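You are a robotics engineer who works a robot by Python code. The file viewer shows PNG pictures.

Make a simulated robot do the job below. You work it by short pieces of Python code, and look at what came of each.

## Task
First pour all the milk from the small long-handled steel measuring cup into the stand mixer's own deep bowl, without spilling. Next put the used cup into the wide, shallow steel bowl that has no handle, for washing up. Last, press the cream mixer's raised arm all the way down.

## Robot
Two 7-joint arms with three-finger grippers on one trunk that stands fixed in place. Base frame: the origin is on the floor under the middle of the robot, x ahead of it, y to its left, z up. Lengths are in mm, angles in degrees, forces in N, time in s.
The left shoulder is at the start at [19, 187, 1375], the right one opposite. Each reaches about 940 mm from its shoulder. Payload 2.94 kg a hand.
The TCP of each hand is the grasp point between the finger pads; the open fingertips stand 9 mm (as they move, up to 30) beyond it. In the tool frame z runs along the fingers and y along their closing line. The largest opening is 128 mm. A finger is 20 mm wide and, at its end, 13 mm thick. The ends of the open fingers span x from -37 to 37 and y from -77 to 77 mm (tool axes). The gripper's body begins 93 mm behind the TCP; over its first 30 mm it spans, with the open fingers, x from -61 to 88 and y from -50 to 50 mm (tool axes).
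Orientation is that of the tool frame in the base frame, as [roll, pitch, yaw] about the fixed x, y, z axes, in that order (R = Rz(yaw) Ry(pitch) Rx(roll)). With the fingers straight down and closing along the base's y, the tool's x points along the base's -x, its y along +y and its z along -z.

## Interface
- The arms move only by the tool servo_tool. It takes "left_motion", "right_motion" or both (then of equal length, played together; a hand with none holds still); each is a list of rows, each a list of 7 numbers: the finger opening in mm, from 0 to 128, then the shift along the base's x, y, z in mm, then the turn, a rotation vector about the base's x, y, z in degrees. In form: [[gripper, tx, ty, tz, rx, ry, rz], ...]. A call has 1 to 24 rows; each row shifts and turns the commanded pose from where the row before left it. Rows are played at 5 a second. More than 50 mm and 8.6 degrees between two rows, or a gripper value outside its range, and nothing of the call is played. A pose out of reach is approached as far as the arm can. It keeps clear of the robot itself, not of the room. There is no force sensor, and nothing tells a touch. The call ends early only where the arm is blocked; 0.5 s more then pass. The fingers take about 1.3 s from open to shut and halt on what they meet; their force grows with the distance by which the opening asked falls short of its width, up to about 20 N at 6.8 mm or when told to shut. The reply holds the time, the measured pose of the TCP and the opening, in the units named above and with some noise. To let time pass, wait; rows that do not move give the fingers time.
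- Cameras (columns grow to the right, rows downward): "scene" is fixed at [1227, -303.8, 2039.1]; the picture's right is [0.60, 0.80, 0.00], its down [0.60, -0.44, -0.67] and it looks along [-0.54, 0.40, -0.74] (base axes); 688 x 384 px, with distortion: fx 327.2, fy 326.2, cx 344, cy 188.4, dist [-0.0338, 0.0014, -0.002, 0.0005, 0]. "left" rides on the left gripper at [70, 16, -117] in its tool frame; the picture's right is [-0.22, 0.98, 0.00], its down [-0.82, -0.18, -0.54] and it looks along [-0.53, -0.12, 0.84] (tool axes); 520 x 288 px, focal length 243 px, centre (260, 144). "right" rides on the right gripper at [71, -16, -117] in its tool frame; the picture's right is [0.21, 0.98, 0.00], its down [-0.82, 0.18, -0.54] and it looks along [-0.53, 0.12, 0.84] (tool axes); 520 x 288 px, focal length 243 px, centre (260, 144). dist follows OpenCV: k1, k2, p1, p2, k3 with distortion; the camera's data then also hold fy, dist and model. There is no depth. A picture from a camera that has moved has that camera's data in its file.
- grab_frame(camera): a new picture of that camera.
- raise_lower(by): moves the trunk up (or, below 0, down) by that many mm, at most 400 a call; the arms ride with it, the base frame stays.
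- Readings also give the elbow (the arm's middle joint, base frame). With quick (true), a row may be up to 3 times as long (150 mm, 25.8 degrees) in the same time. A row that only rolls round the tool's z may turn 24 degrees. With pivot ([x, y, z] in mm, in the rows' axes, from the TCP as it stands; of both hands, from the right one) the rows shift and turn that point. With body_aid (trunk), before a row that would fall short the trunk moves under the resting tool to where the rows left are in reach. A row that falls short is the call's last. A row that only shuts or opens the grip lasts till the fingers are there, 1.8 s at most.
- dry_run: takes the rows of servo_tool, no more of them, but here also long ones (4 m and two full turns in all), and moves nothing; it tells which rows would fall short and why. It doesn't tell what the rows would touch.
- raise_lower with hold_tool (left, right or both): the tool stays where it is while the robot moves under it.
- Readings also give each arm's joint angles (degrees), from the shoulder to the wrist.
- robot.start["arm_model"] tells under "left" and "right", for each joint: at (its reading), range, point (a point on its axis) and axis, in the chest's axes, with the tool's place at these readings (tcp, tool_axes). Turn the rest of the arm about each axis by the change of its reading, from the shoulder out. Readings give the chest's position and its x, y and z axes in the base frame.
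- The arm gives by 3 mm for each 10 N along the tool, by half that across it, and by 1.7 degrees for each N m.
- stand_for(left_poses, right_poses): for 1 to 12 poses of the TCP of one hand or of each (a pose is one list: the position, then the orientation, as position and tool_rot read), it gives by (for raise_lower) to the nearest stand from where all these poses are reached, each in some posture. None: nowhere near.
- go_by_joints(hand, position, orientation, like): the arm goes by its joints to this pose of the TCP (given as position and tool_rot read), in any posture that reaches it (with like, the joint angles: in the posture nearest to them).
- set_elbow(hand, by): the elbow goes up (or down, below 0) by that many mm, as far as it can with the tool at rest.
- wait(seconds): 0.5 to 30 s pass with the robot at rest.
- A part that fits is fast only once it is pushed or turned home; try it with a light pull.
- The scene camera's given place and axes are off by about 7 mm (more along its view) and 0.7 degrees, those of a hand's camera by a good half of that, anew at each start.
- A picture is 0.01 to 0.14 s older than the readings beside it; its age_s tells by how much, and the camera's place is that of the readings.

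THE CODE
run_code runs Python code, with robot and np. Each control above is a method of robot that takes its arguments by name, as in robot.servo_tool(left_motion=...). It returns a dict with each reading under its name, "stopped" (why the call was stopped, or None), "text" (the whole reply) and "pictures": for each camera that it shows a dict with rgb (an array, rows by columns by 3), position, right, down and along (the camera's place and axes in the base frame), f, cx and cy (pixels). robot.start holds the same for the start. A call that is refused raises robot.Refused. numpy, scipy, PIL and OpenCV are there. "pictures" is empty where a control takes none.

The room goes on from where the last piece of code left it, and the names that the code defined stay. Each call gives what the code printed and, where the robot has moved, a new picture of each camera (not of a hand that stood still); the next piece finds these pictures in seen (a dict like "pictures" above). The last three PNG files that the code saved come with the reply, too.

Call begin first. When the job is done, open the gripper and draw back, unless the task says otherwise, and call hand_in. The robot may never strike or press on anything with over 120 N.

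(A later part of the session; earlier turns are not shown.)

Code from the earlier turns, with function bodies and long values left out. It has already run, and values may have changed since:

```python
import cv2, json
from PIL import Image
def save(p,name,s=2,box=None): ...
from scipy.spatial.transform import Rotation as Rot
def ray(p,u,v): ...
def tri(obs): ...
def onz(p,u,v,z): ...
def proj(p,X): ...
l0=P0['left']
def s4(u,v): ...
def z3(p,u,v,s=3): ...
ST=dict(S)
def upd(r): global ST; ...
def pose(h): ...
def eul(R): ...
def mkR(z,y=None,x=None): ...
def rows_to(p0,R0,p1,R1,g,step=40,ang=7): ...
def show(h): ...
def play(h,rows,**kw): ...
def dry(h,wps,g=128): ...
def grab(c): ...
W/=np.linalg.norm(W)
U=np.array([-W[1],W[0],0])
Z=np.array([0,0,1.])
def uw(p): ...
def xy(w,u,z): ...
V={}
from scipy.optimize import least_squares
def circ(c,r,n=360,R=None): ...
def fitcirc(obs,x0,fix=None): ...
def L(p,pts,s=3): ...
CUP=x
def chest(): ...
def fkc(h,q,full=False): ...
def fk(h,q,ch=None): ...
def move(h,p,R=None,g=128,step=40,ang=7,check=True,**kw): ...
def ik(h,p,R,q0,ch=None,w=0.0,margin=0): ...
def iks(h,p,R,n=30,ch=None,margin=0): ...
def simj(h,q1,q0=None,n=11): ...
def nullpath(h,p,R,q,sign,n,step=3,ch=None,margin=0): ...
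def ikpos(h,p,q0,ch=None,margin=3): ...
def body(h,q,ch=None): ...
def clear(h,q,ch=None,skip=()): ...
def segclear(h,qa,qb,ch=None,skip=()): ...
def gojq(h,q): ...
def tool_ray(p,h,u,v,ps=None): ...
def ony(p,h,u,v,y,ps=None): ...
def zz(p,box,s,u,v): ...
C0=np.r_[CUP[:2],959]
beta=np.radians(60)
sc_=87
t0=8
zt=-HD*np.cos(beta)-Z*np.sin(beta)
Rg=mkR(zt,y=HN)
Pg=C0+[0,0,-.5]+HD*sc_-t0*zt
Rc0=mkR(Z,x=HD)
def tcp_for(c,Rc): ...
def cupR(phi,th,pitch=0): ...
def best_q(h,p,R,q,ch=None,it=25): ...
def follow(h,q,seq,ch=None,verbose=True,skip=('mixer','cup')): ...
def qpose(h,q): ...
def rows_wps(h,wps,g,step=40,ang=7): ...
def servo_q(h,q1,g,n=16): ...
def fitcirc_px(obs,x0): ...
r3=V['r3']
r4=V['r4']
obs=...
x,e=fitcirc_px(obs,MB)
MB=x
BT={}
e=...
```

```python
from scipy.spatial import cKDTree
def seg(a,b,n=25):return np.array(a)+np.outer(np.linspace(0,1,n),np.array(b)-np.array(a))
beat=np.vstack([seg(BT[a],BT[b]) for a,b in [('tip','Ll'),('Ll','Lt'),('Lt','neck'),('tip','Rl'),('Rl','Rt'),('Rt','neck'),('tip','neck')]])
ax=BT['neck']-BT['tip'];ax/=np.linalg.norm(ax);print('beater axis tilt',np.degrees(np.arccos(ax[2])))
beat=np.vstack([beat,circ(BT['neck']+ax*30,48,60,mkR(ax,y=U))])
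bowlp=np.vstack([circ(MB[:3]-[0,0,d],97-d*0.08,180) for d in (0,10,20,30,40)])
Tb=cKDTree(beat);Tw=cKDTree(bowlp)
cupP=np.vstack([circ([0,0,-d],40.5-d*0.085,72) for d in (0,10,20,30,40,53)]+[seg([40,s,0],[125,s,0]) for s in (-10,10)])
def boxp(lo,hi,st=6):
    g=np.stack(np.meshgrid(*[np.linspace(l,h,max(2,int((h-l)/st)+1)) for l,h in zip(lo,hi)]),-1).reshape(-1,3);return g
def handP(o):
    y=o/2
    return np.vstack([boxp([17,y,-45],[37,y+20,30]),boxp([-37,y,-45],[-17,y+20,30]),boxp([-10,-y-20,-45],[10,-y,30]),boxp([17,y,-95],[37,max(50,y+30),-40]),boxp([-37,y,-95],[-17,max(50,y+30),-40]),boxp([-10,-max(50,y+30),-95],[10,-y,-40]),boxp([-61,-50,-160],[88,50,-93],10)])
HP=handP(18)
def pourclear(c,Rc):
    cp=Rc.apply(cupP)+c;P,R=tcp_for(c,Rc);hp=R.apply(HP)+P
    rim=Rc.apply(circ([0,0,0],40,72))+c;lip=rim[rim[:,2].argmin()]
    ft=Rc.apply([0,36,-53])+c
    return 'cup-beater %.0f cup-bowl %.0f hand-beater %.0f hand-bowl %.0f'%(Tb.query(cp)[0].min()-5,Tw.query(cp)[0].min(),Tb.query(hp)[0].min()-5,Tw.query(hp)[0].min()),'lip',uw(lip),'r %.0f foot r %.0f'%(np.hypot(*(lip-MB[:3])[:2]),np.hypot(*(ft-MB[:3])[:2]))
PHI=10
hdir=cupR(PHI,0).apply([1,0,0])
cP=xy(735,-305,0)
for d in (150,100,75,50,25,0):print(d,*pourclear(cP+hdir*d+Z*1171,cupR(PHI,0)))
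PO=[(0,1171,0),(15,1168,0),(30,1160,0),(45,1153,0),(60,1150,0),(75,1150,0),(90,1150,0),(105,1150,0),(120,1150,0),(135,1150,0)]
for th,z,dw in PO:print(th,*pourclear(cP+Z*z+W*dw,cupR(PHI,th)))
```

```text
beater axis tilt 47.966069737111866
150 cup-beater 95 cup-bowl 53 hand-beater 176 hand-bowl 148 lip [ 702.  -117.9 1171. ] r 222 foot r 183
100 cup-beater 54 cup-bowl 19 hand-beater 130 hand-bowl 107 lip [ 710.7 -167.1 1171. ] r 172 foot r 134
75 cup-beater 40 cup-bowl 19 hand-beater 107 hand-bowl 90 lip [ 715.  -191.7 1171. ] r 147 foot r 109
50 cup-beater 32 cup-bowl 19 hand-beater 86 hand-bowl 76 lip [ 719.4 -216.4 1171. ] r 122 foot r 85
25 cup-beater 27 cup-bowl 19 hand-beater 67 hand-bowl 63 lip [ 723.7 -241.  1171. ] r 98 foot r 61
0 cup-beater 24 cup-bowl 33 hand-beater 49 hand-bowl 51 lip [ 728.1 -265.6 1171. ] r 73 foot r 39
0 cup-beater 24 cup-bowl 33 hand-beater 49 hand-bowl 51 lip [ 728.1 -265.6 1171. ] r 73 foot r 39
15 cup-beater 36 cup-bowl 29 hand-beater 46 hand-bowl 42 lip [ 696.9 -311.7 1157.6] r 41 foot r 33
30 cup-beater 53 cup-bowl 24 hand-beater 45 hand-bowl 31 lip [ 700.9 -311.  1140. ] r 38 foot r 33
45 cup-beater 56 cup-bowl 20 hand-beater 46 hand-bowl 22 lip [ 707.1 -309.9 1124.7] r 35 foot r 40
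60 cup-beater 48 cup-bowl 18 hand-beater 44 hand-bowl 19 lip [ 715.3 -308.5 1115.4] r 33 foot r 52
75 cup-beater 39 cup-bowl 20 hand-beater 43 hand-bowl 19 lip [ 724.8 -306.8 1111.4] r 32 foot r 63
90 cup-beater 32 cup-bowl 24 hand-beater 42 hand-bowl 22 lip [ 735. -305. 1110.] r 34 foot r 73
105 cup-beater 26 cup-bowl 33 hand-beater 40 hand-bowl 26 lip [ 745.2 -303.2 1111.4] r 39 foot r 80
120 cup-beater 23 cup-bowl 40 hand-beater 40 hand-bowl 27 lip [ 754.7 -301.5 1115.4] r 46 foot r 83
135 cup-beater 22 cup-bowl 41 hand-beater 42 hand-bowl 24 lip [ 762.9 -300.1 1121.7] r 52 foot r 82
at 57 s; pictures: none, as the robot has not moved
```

```python
pre=Pg-45*zt
carry=[tcp_for(C0+Z*25,Rc0),tcp_for(xy(550,120,1040),Rc0),tcp_for(xy(545,-80,1100),cupR(5,0)),tcp_for(xy(580,-190,1171),cupR(PHI,0)),tcp_for(cP+hdir*100+Z*1171,cupR(PHI,0))]
pour=[tcp_for(cP+Z*z+W*dw,cupR(PHI,th)) for th,z,dw in PO]
dry('left',[(xy(540,270,1080),Rg),(pre,Rg),(Pg,Rg)]+carry+pour,g=50)
sq=[('a',xy(540,270,1080),Rg),('pre',pre,Rg),('g',Pg,Rg)]+[('c%d'%i,*c) for i,c in enumerate(carry)]+[('p%d'%i,*c) for i,c in enumerate(pour)]
follow('left',np.array(ST['left_joint angles']),[('s',*pose('left'))]+sq)
```

```text
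every row is in reach
s [ -42.3   66.2   75.1  108.9  113.5 -101.1  -48.9] err 0.0 el [ 264.6  481.9 1292. ] (64, 'hand', 'ovenh')
a [-39.9  55.   55.4 104.2 100.5 -90.4 -66.8] err 0.0 el [ 221.8  479.5 1227.1] (22, 'hand', 'ovenh')
pre [-32.4  57.6  43.   90.5  97.2 -84.4 -75.7] err 0.0 el [ 258.9  460.5 1209.2] (10, 'hand', 'ovenh')
g [-29.6  56.3  36.9  90.5  94.7 -80.1 -75.4] err 0.0 el [ 262.2  451.7 1192.7] (15, 'fore', 'ovenh')
c0 [-31.3  57.8  39.5  92.3  96.4 -81.3 -73.5] err 0.0 el [ 263.   457.1 1205.2] (15, 'hand', 'ovenh')
c1 [-35.5  57.2  45.6 107.   97.1 -83.  -61.2] err 0.0 el [ 246.9  468.3 1217.7] (25, 'hand', 'ovenh')
c2 [-18.6  74.8  27.9 122.9  91.1 -70.7 -20.2] err 0.0 el [ 362.   419.8 1264.6] (23, 'hand', 'ovenh')
c3 [ 18.2  92.1  -4.9 117.9  95.5 -64.1  -1.4] err 0.1 el [ 447.6  339.2 1356.9] (61, 'hand', 'knobs')
c4 [ 41.5  81.2 -21.2  88.5  95.4 -73.4 -20.9] err 0.0 el [ 487.1  268.7 1319. ] (42, 'hand', 'oven')
p0 [ 59.2  69.3 -33.4  76.7  88.4 -75.4 -18.9] err 0.1 el [ 513.6  174.1 1308.9] (64, 'hand', 'oven')
p1 [ 57.7  73.6 -38.   89.4  75.4 -67.9 -11.4] err 0.2 el [ 510.2  197.3 1318.8] (106, 'hand', 'oven')
p2 [ 56.6  75.5 -43.2  99.5  57.2 -64.   -1.9] err 0.0 el [ 507.7  208.8 1320.7] (110, 'hand', 'oven')
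p3 [ 55.1  75.1 -48.  106.6  36.3 -65.1   6.7] err 0.0 el [ 506.5  210.2 1311.3] (115, 'hand', 'oven')
p4 [ 53.   72.7 -52.3 110.4  15.4 -69.3  11.8] err 0.2 el [ 505.3  205.3 1292. ] (121, 'hand', 'oven')
p5 [ 50.4  69.4 -56.3 110.5  -4.7 -73.8  13.5] err 0.2 el [ 502.1  198.1 1266.6] (112, 'upper', 'ovenh')
p6 [ 47.4  65.6 -59.4 107.1 -24.  -76.7  13.6] err 0.2 el [ 495.9  190.9 1237.7] (107, 'upper', 'ovenh')
p7 [ 44.5  61.5 -61.2 100.4 -42.6 -77.8  13.9] err 0.2 el [ 487.   183.6 1208.9] (110, 'upper', 'ovenh')
p8 [ 42.3  57.5 -61.9  90.7 -60.4 -78.3  15.7] err 0.2 el [ 477.   174.5 1183.2] (76, 'fore', 'counter')
p9 [ 41.5  53.3 -61.9  78.5 -77.2 -79.7  19.3] err 0.2 el [ 468.1  159.5 1162.6] (32, 'fore', 'counter')
at 57 s; pictures: scene
```

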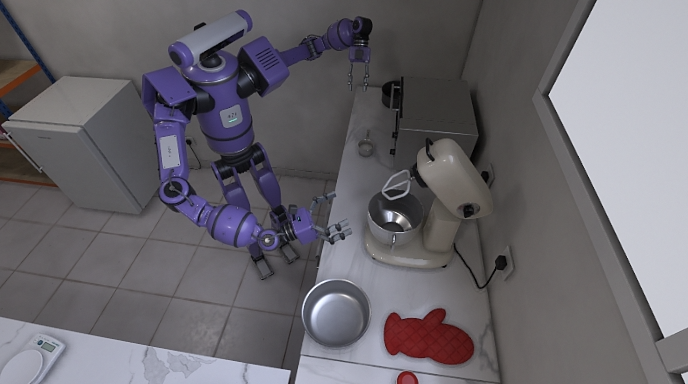

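```python
def settle(h,p,R,g,tol=0.8,n=2):
    for i in range(n):
        upd(robot.wait(seconds=0.5));p0,R0=pose(h)
        if np.linalg.norm(p0-p)<tol and np.degrees((R*R0.inv()).magnitude())<0.4:break
        upd(robot.servo_tool(**{h+'_motion':rows_to(p0,R0,p,R,g)}))
    upd(robot.wait(seconds=0.5));show(h)
def overlay(p,name,polys,s=3,box=None):
    im=p['rgb'];box=box or (0,0,im.shape[1],im.shape[0])
    im=cv2.resize(np.ascontiguousarray(im[box[1]:box[3],box[0]:box[2]]),None,fx=s,fy=s,interpolation=cv2.INTER_CUBIC)
    for P in polys:
        for u,v in proj(p,P):
            if abs(u)<5000 and abs(v)<5000:cv2.circle(im,(int(round((u-box[0]+.5)*s-.5)),int(round((v-box[1]+.5)*s-.5))),1,(0,255,0),-1)
    Image.fromarray(im).save(name)
cupM=np.vstack([circ([0,0,0],40,48),circ([0,0,-53],36,36),seg([44,8.5,0],[95,8.5,0],10),seg([44,-8.5,0],[95,-8.5,0],10),circ([115,0,0],10,12)])
if move('left',xy(545,280,1080),Rg,g=50):
    V['i']=grab('left')
    move('left',pre,Rg,g=50,step=25);settle('left',pre,Rg,50)
    V['j']=grab('left');overlay(V['j'],'a.png',[Rc0.apply(cupM)+C0]);overlay(V['i'],'b.png',[Rc0.apply(cupM)+C0])
```

```text
left t 58.8 [183.4, 587.5, 1080.0] [-179.7, 30.0, 135.1] w 50.6 q [-37.1, 54.1, 56.2, 101.7, 98.5, -93.8, -67.9] el [-179.0, 493.5, 1213.8] stop None
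left t 60.1 [214.2, 614.0, 1004.1] [179.9, 30.2, 134.8] w 50.6 q [-29.0, 54.3, 45.1, 90.9, 92.9, -88.7, -75.2] el [-143.0, 497.7, 1189.3] stop None
left t 61.1 [213.9, 613.8, 1004.4] [179.8, 30.0, 134.9] w 50.6 q [-29.2, 54.2, 45.2, 91.2, 92.8, -88.6, -75.1] el [-141.9, 500.8, 1184.1] stop None
at 61 s; pictures: scene, left, a.png, b.png
```

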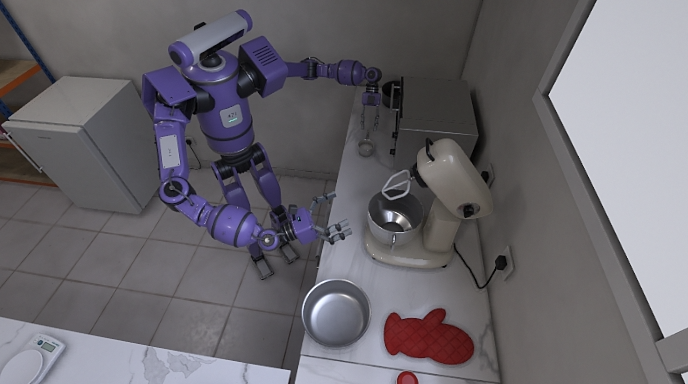

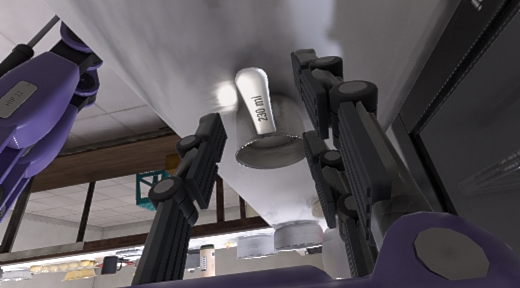

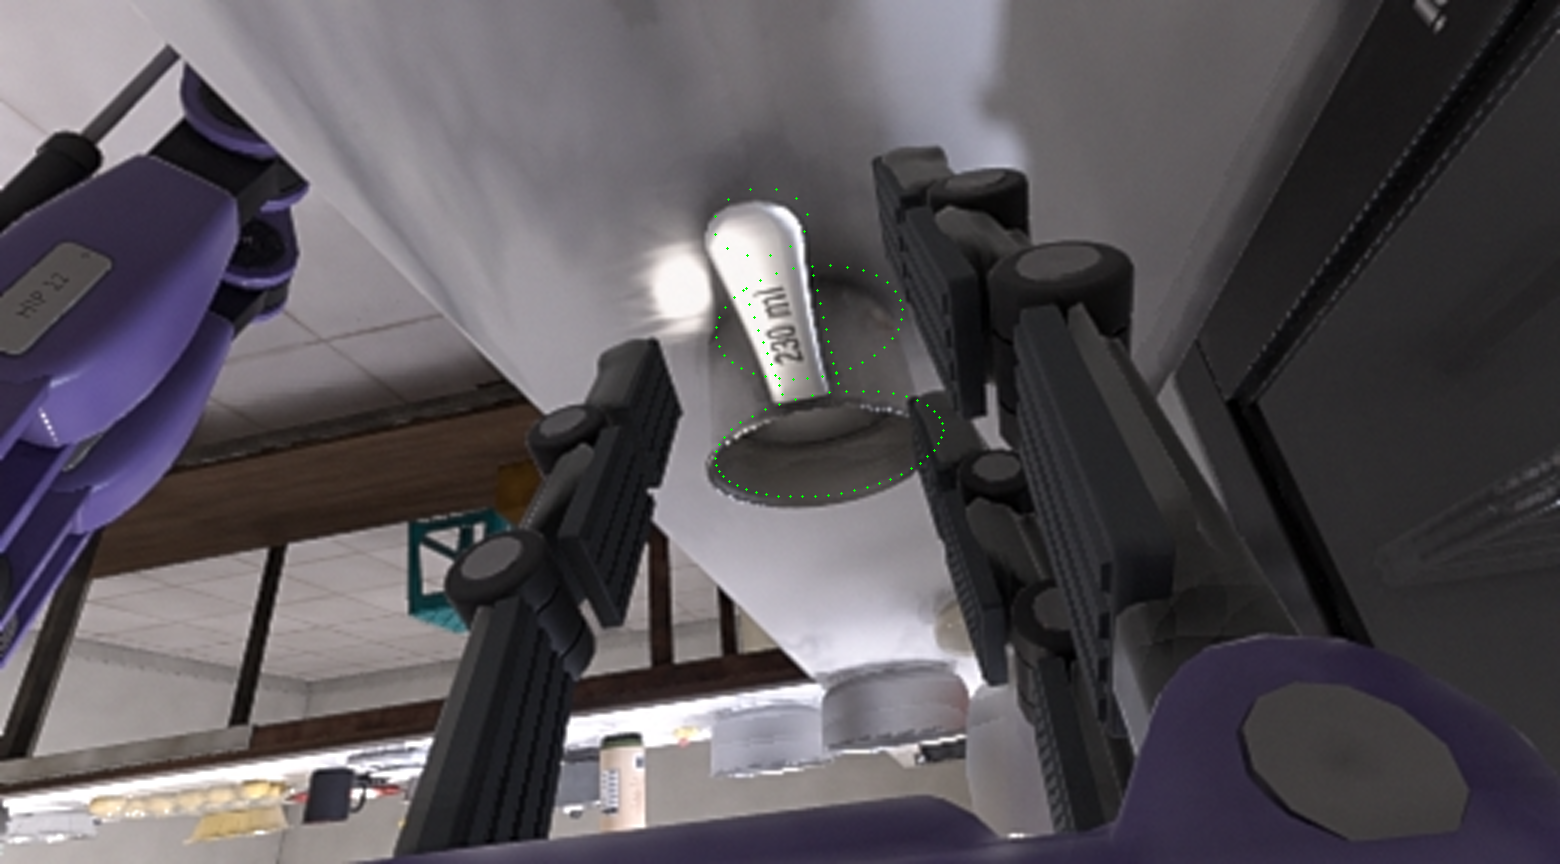

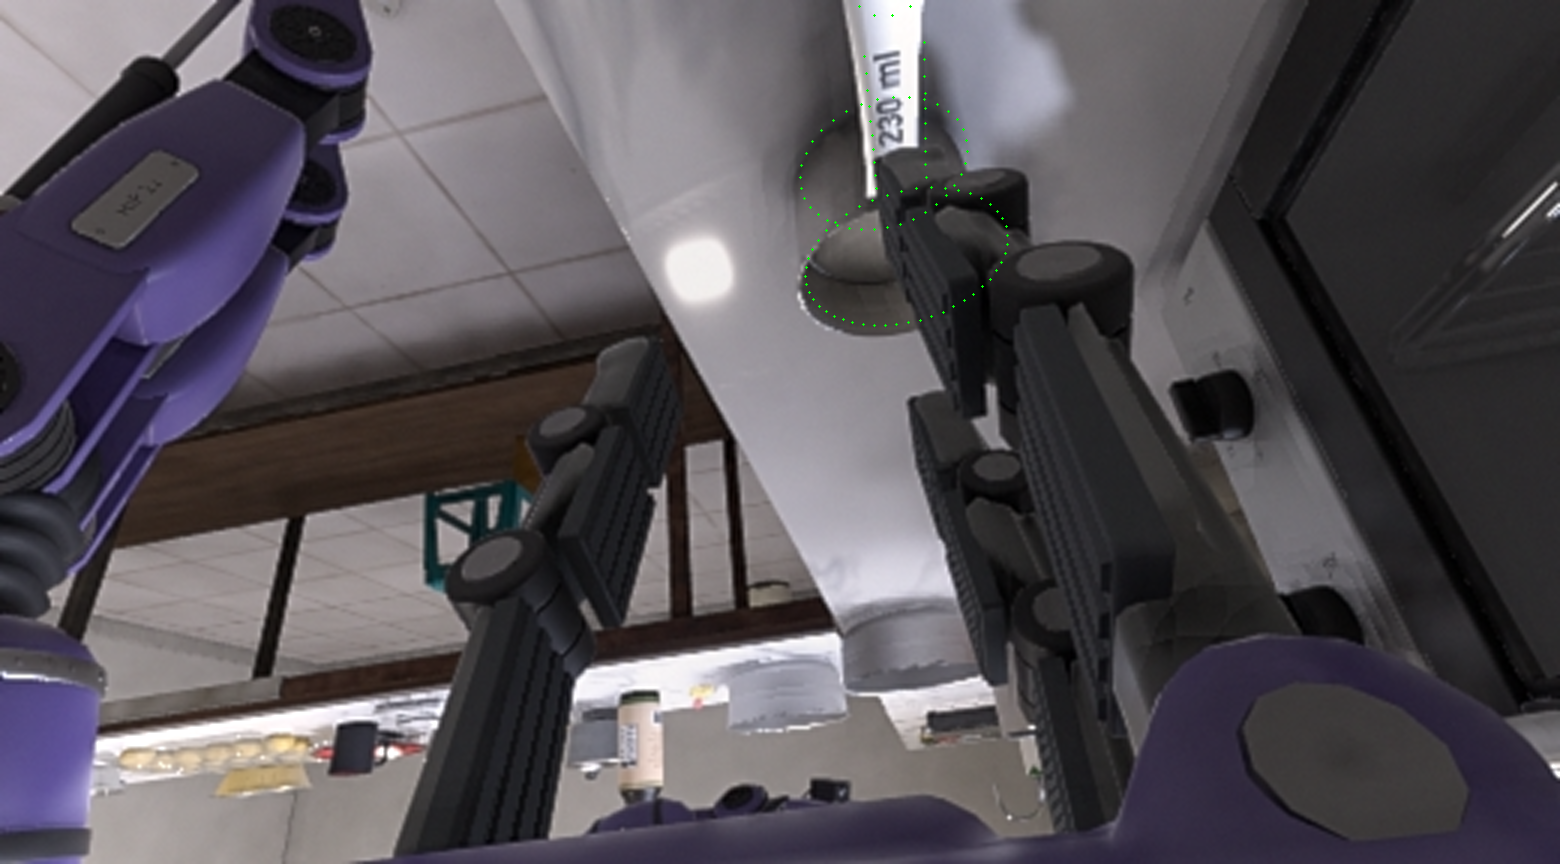

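```python
def camaxes(p):return np.stack([p['right'],p['down'],p['along']],1)
def corr(p,d):
    A=camaxes(p);A2=A@Rot.from_rotvec(np.radians(d[3:])).as_matrix()
    q=dict(p);q['position']=np.array(p['position'])+A@d[:3];q['right'],q['down'],q['along']=A2.T;return q
rimobs={'b':[(793,320),(880,400),(969,315),(880,237),(820,260),(820,378),(945,375)],'c':[(773,410),(885,497),(1005,392),(890,298),(810,328),(810,472),(970,460)],'d':[(677,398),(790,452),(914,365),(800,309),(720,332),(720,440),(880,425)],'j':[(707,468),(790,505),(880,490),(740,423),(860,396),(735,496)],'i':[(798,290),(870,334),(820,232),(825,323)]}
endobs={'b':[(1042,82),(1085,108),(1082,70)],'j':[(706,238),(752,200),(803,232),(785,208),(720,212)]}
endobs['b']=[tuple(3*np.array(zz(None,(290,10),8,u,v)[1:])+1) for u,v in [(480,118),(565,108),(587,155),(525,96)]]
endobs['c']=[tuple(3*np.array(zz(None,(300,10),8,u,v)[1:])+1) for u,v in [(620,105),(730,110),(758,165),(680,87)]]
endobs['d']=[(1180,319),(1165,305),(1165,337)]
rootobs={'b':(943,241),'c':(972,300),'d':(925,361)}
Ac=np.array([[-0.22,0.98,0],[-0.82,-0.18,-0.54],[-0.53,-0.12,0.84]])
P_,R_=pose('left');pj=V['j']
camT=dict(position=R_.inv().apply(pj['position']-P_),right=R_.inv().apply(pj['right']),down=R_.inv().apply(pj['down']),along=R_.inv().apply(pj['along']),f=pj['f'],cx=260,cy=144);print(camT)
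fing=[((1125,133),(37,64,9)),((1122,252),(17,64,9)),((1116,413),(-17,64,9)),((1115,486),(-37,64,9)),((458,420),(10,-64,9)),((497,495),(-10,-64,9))]
def f(x):
    d=x[:6];o=list(d[:3]/3)+list(d[3:]/0.3)
    for k,pts in rimobs.items():
        p=corr(V[k],d)
        for u,v in pts:
            X=onz(*z3(p,u,v),x[8]);o.append((np.hypot(*(X[:2]-x[6:8]))-x[9])/0.8)
    for k,pts in endobs.items():
        p=corr(V[k],d)
        for u,v in pts:
            X=onz(*z3(p,u,v),x[12]);o.append((np.hypot(*(X[:2]-x[10:12]))-x[13])/0.6)
    p=corr(camT,d)
    for (u,v),X in fing:o+=list((proj(p,X)[0]-np.array(z3(p,u,v)[1:]))/2)
    return o
s=least_squares(f,np.r_[np.zeros(6),CUP,213,615,958.5,10]);x=s.x
print(x[:6].round(2).tolist(),x[6:10],x[10:],np.round(s.fun,1));DL=x[:6]
print('handle len',np.hypot(*(x[10:12]-x[6:8])),'dir',np.degrees(np.arctan2(*(x[10:12]-x[6:8])[::-1])))
```

```text
{'position': array([  68.6,   14.7, -116.4]), 'right': array([-0.2,  1. ,  0. ]), 'down': array([-0.8, -0.2, -0.5]), 'along': array([-0.5, -0.1,  0.8]), 'f': 243.3, 'cx': 260, 'cy': 144}
[1.74, -2.21, 0.04, 0.11, -0.77, 0.17] [291.2 531.1 958.6  40.4] [212.4 613.6 957.8  10.4] [ 0.6 -0.7  0.   0.4 -2.6  0.6 -0.8  0.1 -0.2 -0.6  0.6 -1.9  2.3 -1.3
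  0.2  0.1 -1.5 -1.3 -2.  -0.8  0.7 -1.2 -1.9 -0.8 -0.2 -1.1 -1.2 -0.
  0.9  1.5  1.5  2.2  0.6  1.   1.9  1.9  1.5 -0.6  0.6  0.3  0.6 -0.1
 -0.7  0.4 -1.1 -0.6 -0.3  0.7  1.7  0.6 -1.   0.6 -1.3  0.1 -1.   0.1
 -0.8  0.5 -0.2  0.4  0.8  0.6 -0.1  1.2  0.2]
handle len 114.12997029768368 dir 133.64525384487666
at 61 s; pictures: none, as the robot has not moved
```

```python
C0=np.r_[x[6:8],958.6];HD=np.r_[x[10:12]-x[6:8],0];HD/=np.linalg.norm(HD);HN=np.cross(HD,Z)
zt=-HD*np.cos(beta)-Z*np.sin(beta);Rg=mkR(zt,y=HN);Pg=C0+[0,0,-.7]+HD*sc_-t0*zt
Rc0=mkR(Z,x=HD);CT_R=Rc0.inv()*Rg;CT_p=Rc0.inv().apply(Pg-C0)
move('left',Pg-25*zt,Rg,g=42,step=15)
move('left',Pg,Rg,g=42,step=10);settle('left',Pg,Rg,42);print(Pg)
V['k']=grab('left');overlay(corr(V['k'],DL),'a.png',[Rc0.apply(cupM)+C0]);save(grab('scene'),'b.png',8,(330,90,410,170))
```

```text
left t 62.0 [219.7, 605.3, 984.8] [179.8, 30.1, 133.3] w 41.4 q [-27.7, 53.5, 42.4, 90.7, 91.6, -87.6, -76.6] el [-134.9, 496.6, 1179.8] stop None
left t 63.0 [228.2, 597.6, 967.0] [179.9, 30.0, 133.7] w 41.4 q [-26.3, 52.3, 40.0, 90.8, 90.0, -85.7, -76.0] el [-135.6, 493.4, 1168.3] stop None
left t 65.7 [230.1, 597.4, 965.5] [179.9, 30.0, 133.2] w 41.4 q [-25.9, 52.6, 39.6, 90.4, 90.0, -85.8, -76.4] el [-130.2, 493.4, 1167.4] stop None
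[228.4 596.9 964.8]
at 66 s; pictures: scene, left, a.png, b.png
```

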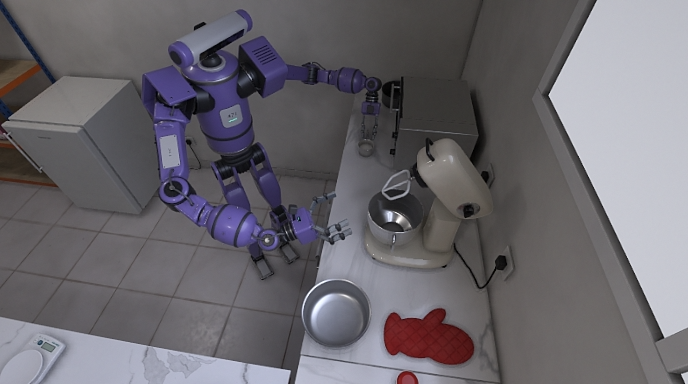

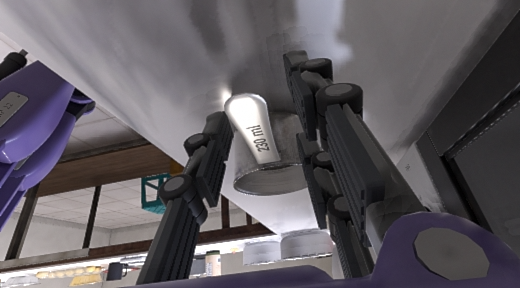

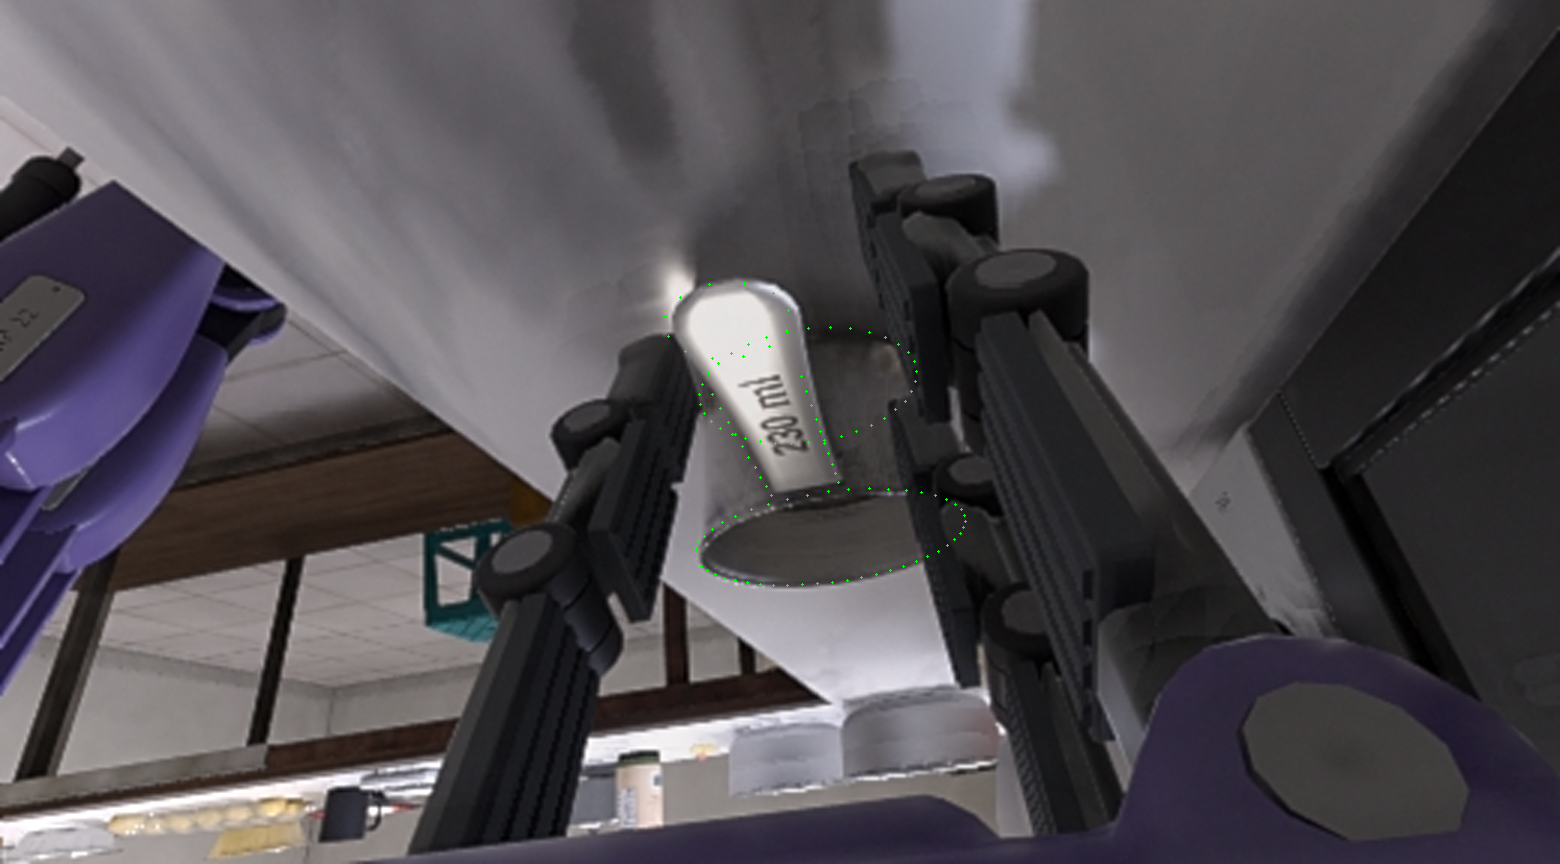

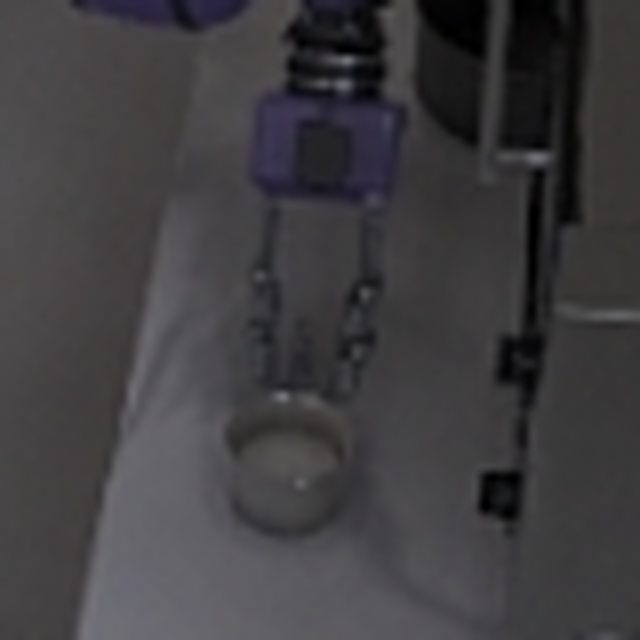

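```python
d=-1.3*HN
play('left',[[42,d[0],d[1],0,0,0,0],[34,0,0,0,0,0,0],[28,0,0,0,0,0,0],[23,0,0,0,0,0,0],[19,0,0,0,0,0,0],[15,0,0,0,0,0,0],[10,0,0,0,0,0,0],[0,0,0,0,0,0,0]])
upd(robot.wait(seconds=0.6));show('left')
V['l']=grab('left');overlay(corr(V['l'],DL),'a.png',[Rc0.apply(cupM)+C0],6,(170,30,370,230))
```

```text
left t 67.6 [229.1, 596.4, 965.8] [179.7, 29.8, 133.3] w 18.6 q [-26.2, 52.3, 39.8, 91.0, 89.8, -85.7, -76.2] el [-135.8, 494.5, 1169.2] stop None
left t 68.2 [229.1, 596.4, 965.8] [179.7, 29.8, 133.3] w 18.6 q [-26.2, 52.3, 39.8, 91.0, 89.8, -85.7, -76.2] el [-135.8, 494.5, 1169.2] stop None
at 68 s; pictures: scene, left, a.png
```

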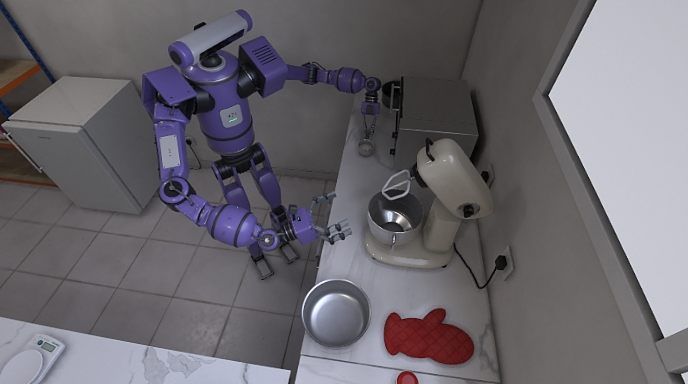

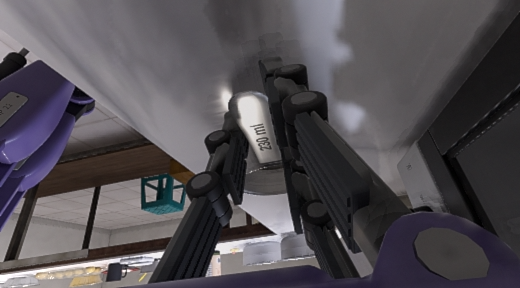

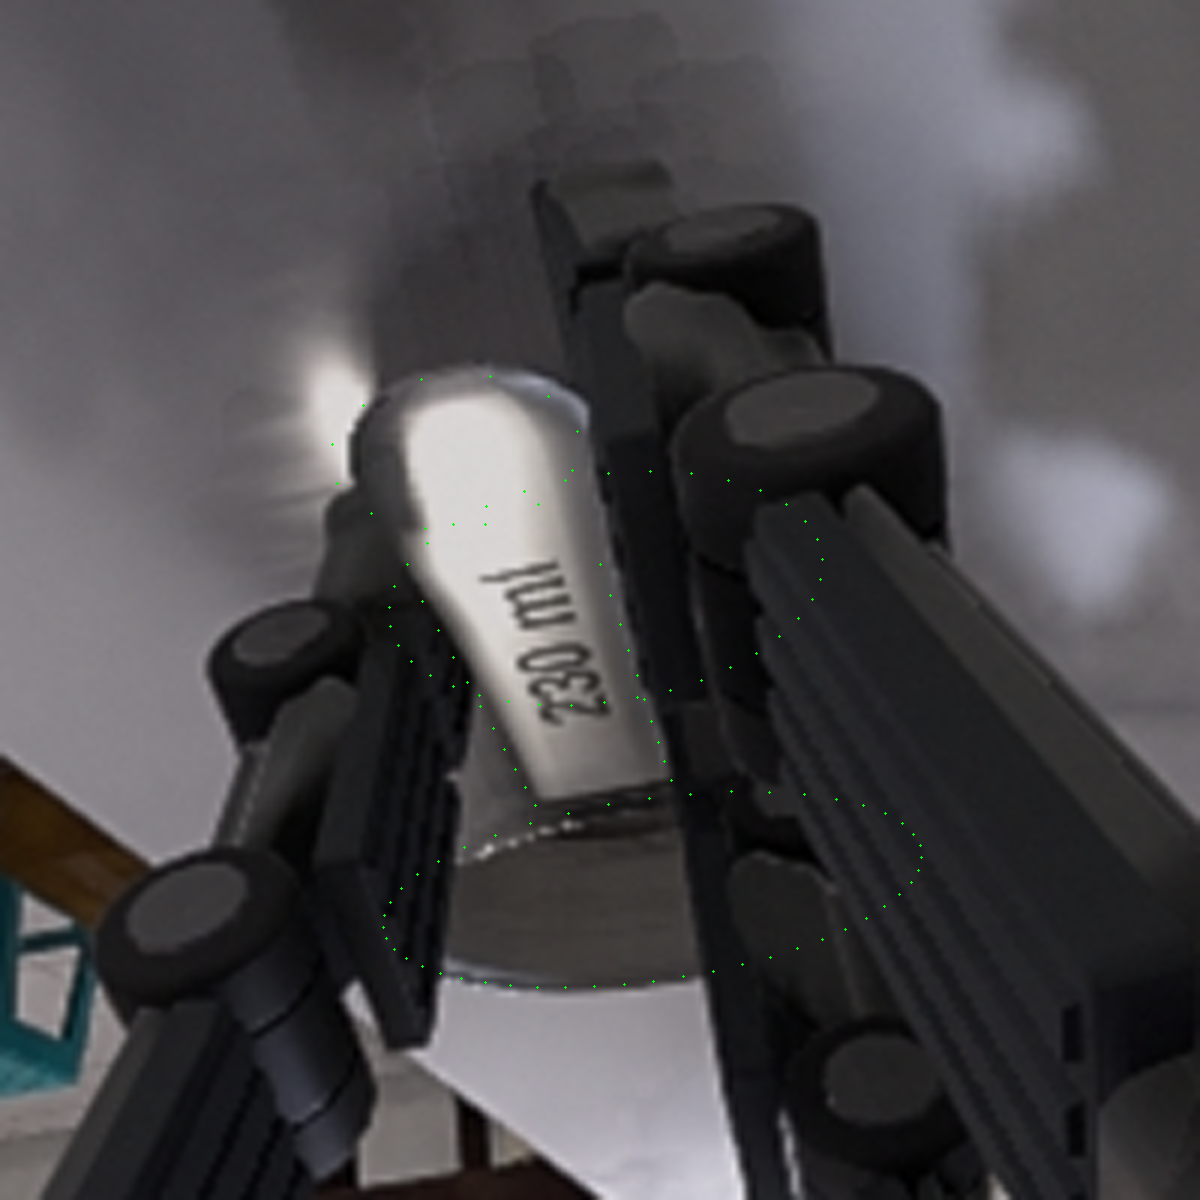

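```python
P_,R_=pose('left');CT_R=Rc0.inv()*R_;CT_p=Rc0.inv().apply(P_-C0)
def cup_now():
    P,R=pose('left');Rc=R*CT_R.inv();return P-Rc.apply(CT_p),Rc
def cupview(name='a.png',cam='left',s=6,box=(170,30,370,230)):
    p=grab(cam);c,Rc=cup_now();overlay(corr(p,DL) if cam=='left' else p,name,[Rc.apply(cupM)+c],s,box);return p
play('left',[[0,0,0,dz,0,0,0] for dz in (1,2,3,3,2,1)])
upd(robot.wait(seconds=1.0))
V['m']=cupview()
upd(robot.wait(seconds=3.0));show('left')
V['n']=cupview('b.png')
```

```text
left t 69.7 [228.0, 596.0, 977.2] [179.8, 29.7, 133.3] w 18.6 q [-26.8, 53.0, 41.0, 91.9, 90.6, -86.6, -75.2] el [-135.7, 495.5, 1173.9] stop None
left t 73.7 [228.0, 595.9, 977.0] [179.8, 29.7, 133.3] w 18.6 q [-26.8, 53.0, 40.9, 91.9, 90.5, -86.6, -75.2] el [-135.7, 495.5, 1173.9] stop None
at 74 s; pictures: scene, left, a.png, b.png
```

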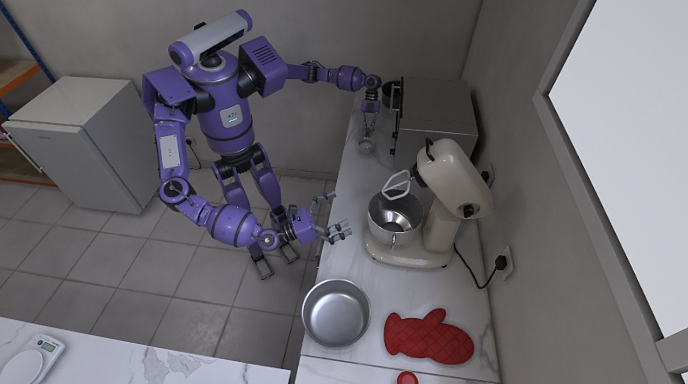

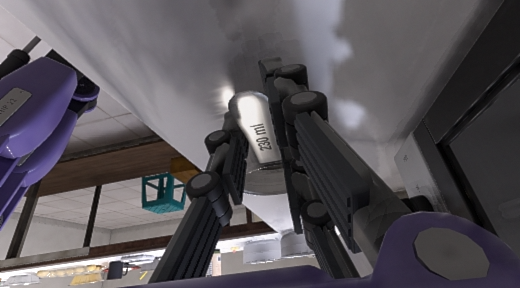

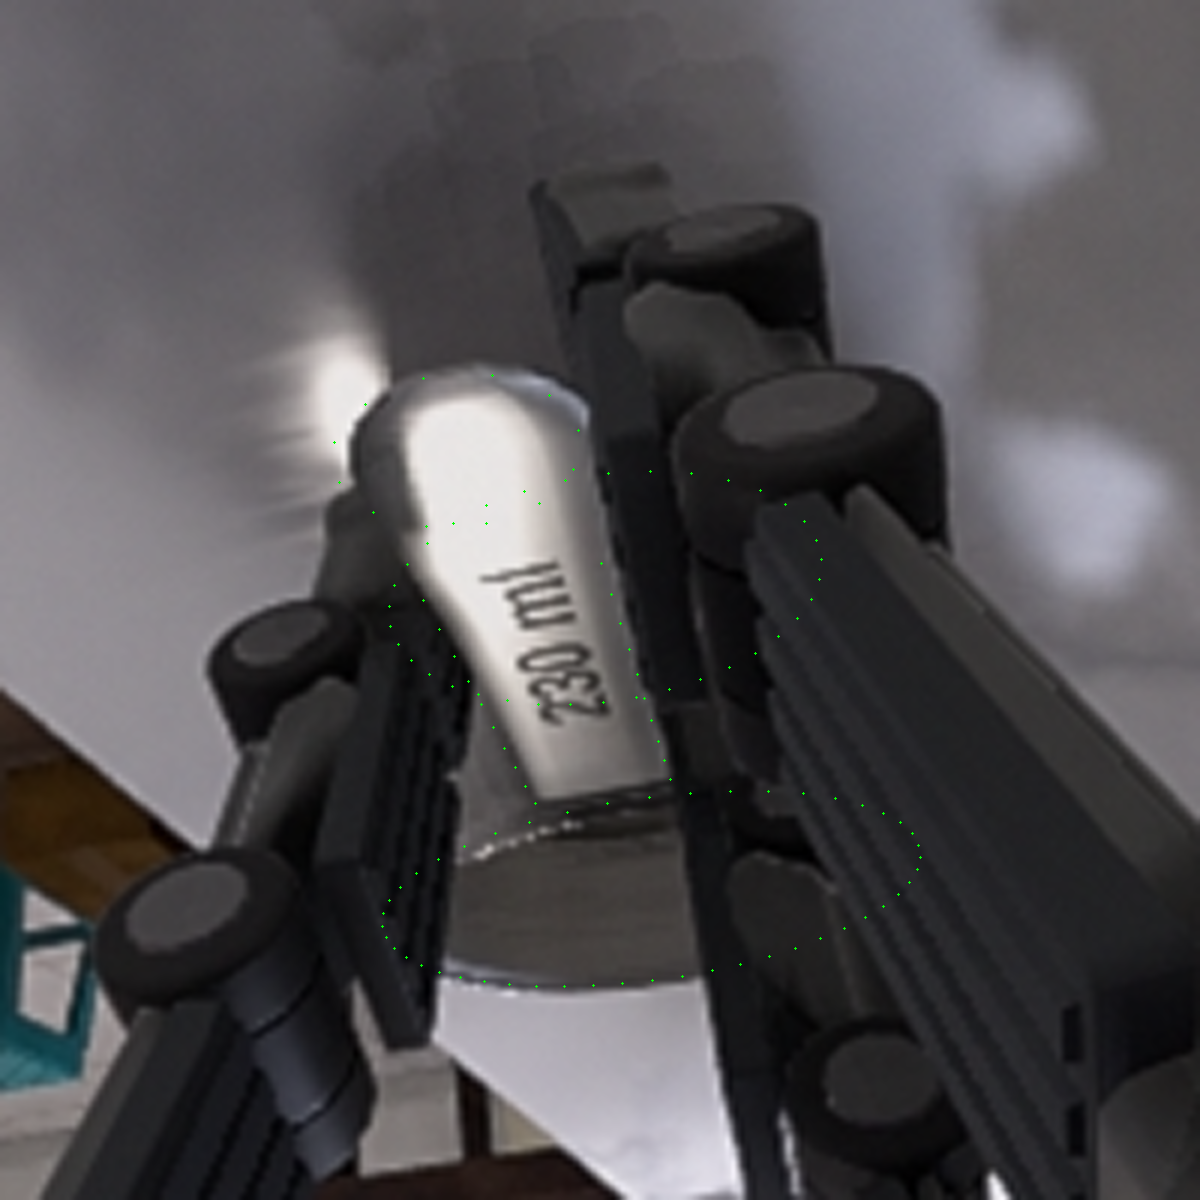

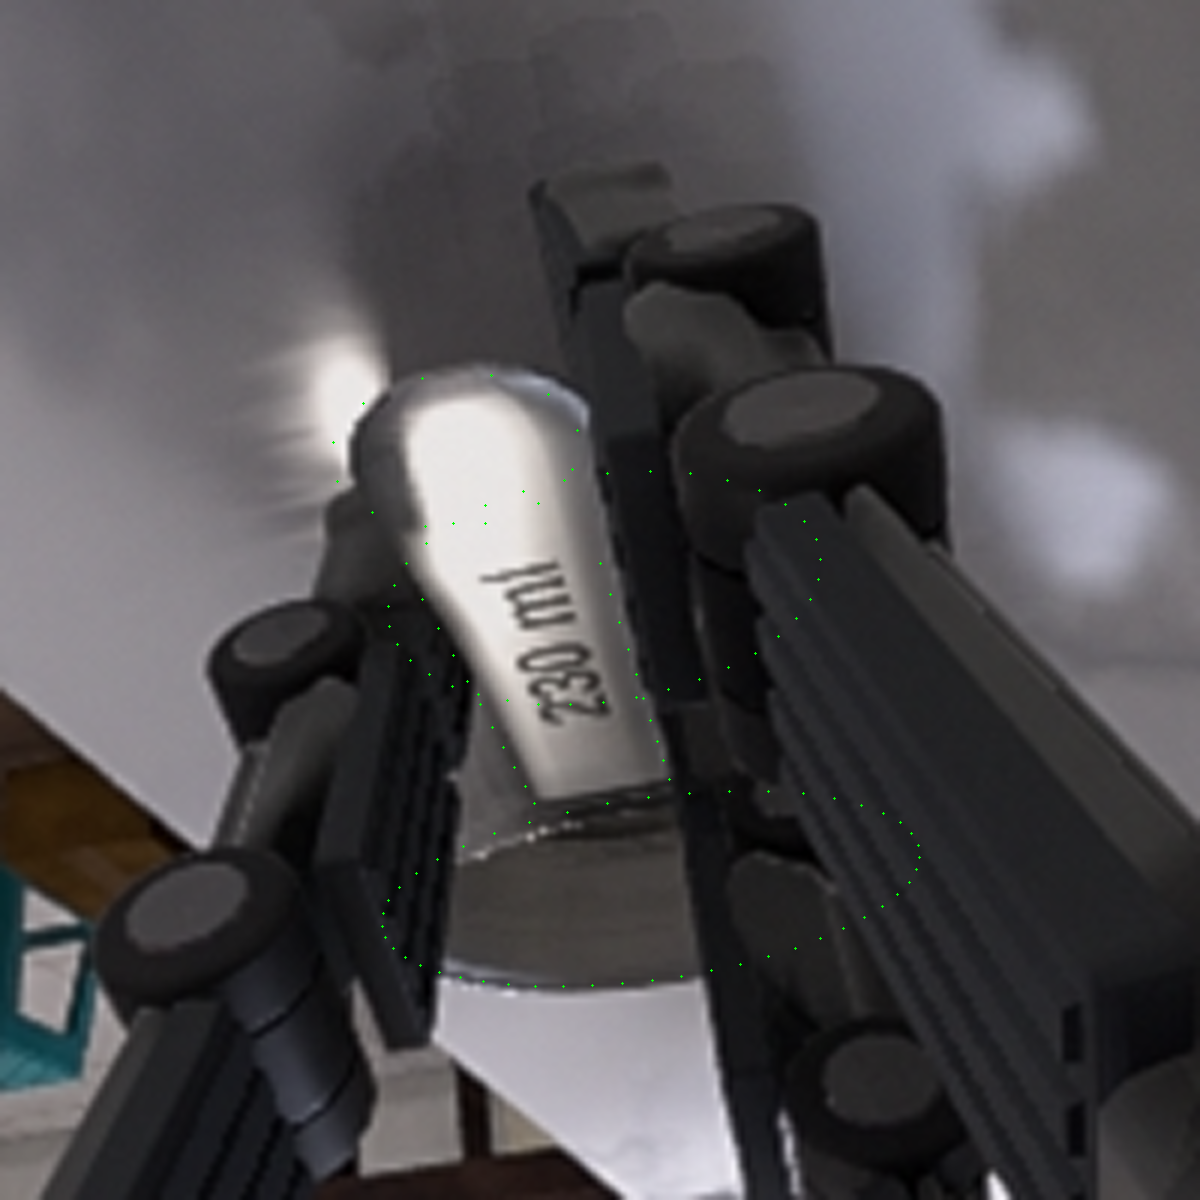

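```python
move('right',xy(520,-470,1250),mkR(W+0.6*U+0.05*Z,x=Z),ang=8)
def cup_path(wps,n,ease=True):
    # wps: list of (c,Rc) of the cup; eased along the polyline
    c0,R0=cup_now();pts=[(c0,R0)]+list(wps)
    Ls=[max(np.linalg.norm(b[0]-a[0]),4*np.degrees((b[1]*a[1].inv()).magnitude()),1e-3) for a,b in zip(pts,pts[1:])];cs=np.r_[0,np.cumsum(Ls)]
    out=[]
    for t in np.linspace(0,1,n+1)[1:]:
        s=(0.5-0.5*np.cos(np.pi*t) if ease else t)*cs[-1];i=min(np.searchsorted(cs,s,side='right')-1,len(Ls)-1);f=(s-cs[i])/Ls[i]
        a,b=pts[i],pts[i+1];out.append(tcp_for(a[0]+(b[0]-a[0])*f,Rot.from_rotvec((b[1]*a[1].inv()).as_rotvec()*f)*a[1]))
    return rows_wps('left',out,0,49.9,8.5)
def cup_go(wps,n,ease=True,**kw):
    rows=cup_path(wps,n,ease);assert len(rows)<=24,len(rows)
    t=robot.dry_run(left_motion=rows)['text']
    if 'every row' not in t and not kw: print('NOT MOVED',t);return False
    r=play('left',rows,**kw);c,Rc=cup_now();print('cup',uw(c),'tilt %.1f'%np.degrees(np.arccos(Rc.apply(Z)[2])),'err',c-wps[-1][0])
    if np.linalg.norm(c-wps[-1][0])>7:print(r['text']);return False
    return True
ok=cup_go([(xy(565,150,1010),Rc0),(xy(545,60,1050),Rc0)],16)
ok=ok and cup_go([(xy(545,-80,1100),cupR(5,0)),(xy(570,-170,1171),cupR(PHI,0))],20)
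cupview()
```

```text
right t 74.7 [697.1, 43.2, 1252.2] [-4.7, -87.6, -99.0] w 127.9 q [79.1, 45.4, -75.3, 64.1, 12.9, 43.6, -108.3] el [352.6, -348.4, 1307.5] stop None
left t 78.2 [276.9, 496.7, 1057.2] [179.8, 30.0, 133.4] w 18.6 q [-27.1, 56.8, 42.1, 112.6, 92.4, -86.1, -52.1] el [-128.7, 506.1, 1192.6] stop None
cup [ 545.4   59.9 1050.3] tilt 0.2 err [0.4 0.2 0.3]
left t 82.5 [446.9, 338.6, 1181.5] [179.7, 29.9, 145.1] w 18.6 q [13.0, 76.7, 11.2, 120.5, 87.6, -81.5, -1.7] el [69.2, 553.4, 1264.8] stop None
cup [ 569.9 -170.9 1174.5] tilt 0.1 err [ 0.6 -0.7  3.5]
at 83 s; pictures: scene, right, left, a.png
```

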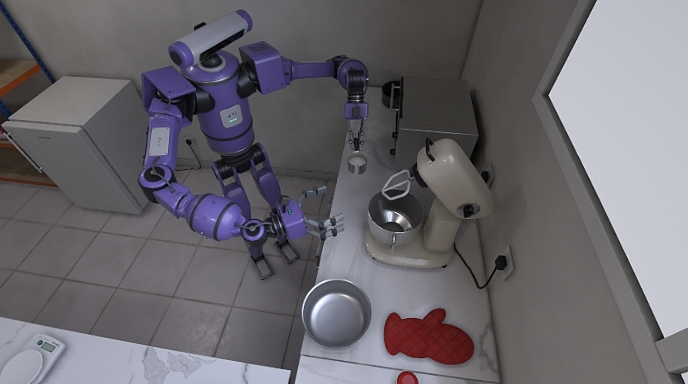

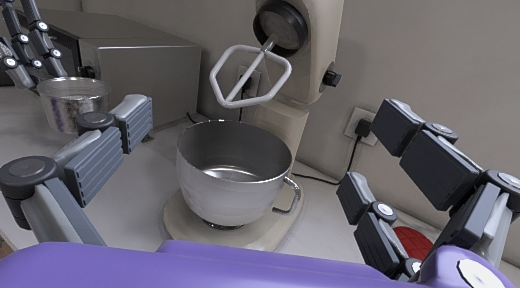

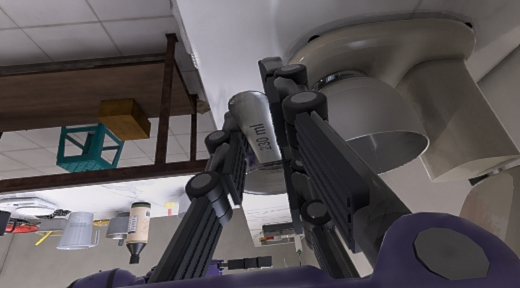

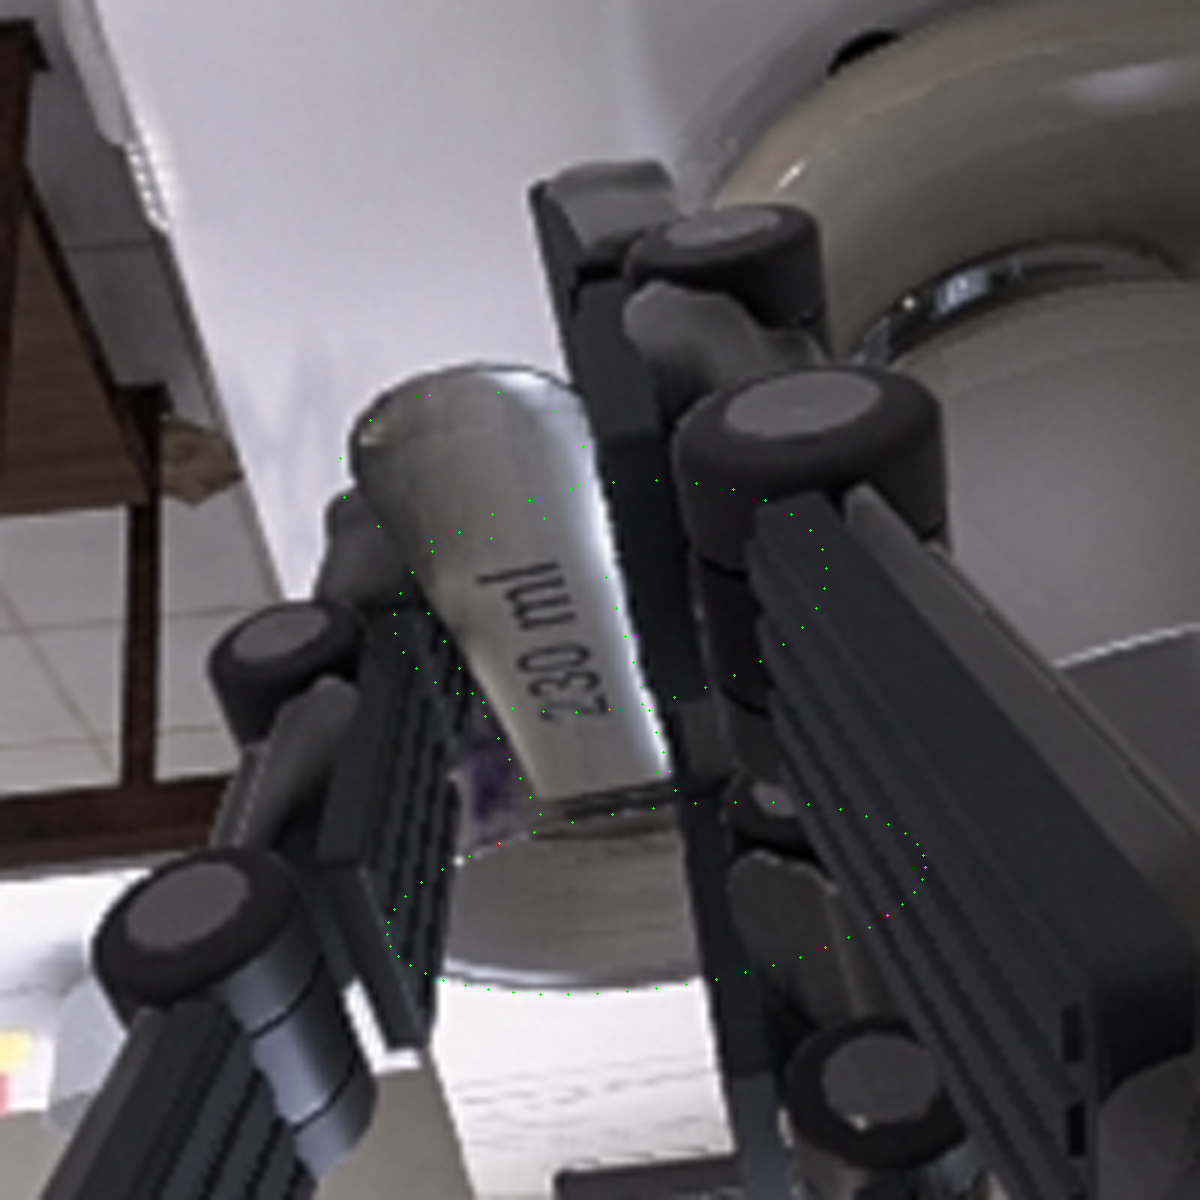

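```python
upd(robot.wait(seconds=0.5))
ok=cup_go([(cP+hdir*115+Z*1171,cupR(PHI,0))],14)
upd(robot.wait(seconds=0.5))
def rview(name,s=5,box=(110,10,350,230)):
    p=grab('right');c,Rc=cup_now();overlay(p,name,[Rc.apply(cupM)+c,circ(MB[:3],MB[3],90)],s,box);return p
rview('a.png');print(uw(cup_now()[0]))
```

```text
left t 86.1 [562.3, 427.9, 1176.7] [179.5, 29.5, 145.2] w 18.6 q [34.6, 72.6, -4.7, 89.7, 85.6, -84.1, -21.2] el [153.8, 528.5, 1266.8] stop None
cup [ 714.8 -190.7 1169. ] tilt 0.3 err [-0.9  0.6 -2. ]
[ 714.7 -190.6 1168.7]
at 87 s; pictures: scene, left, a.png
```

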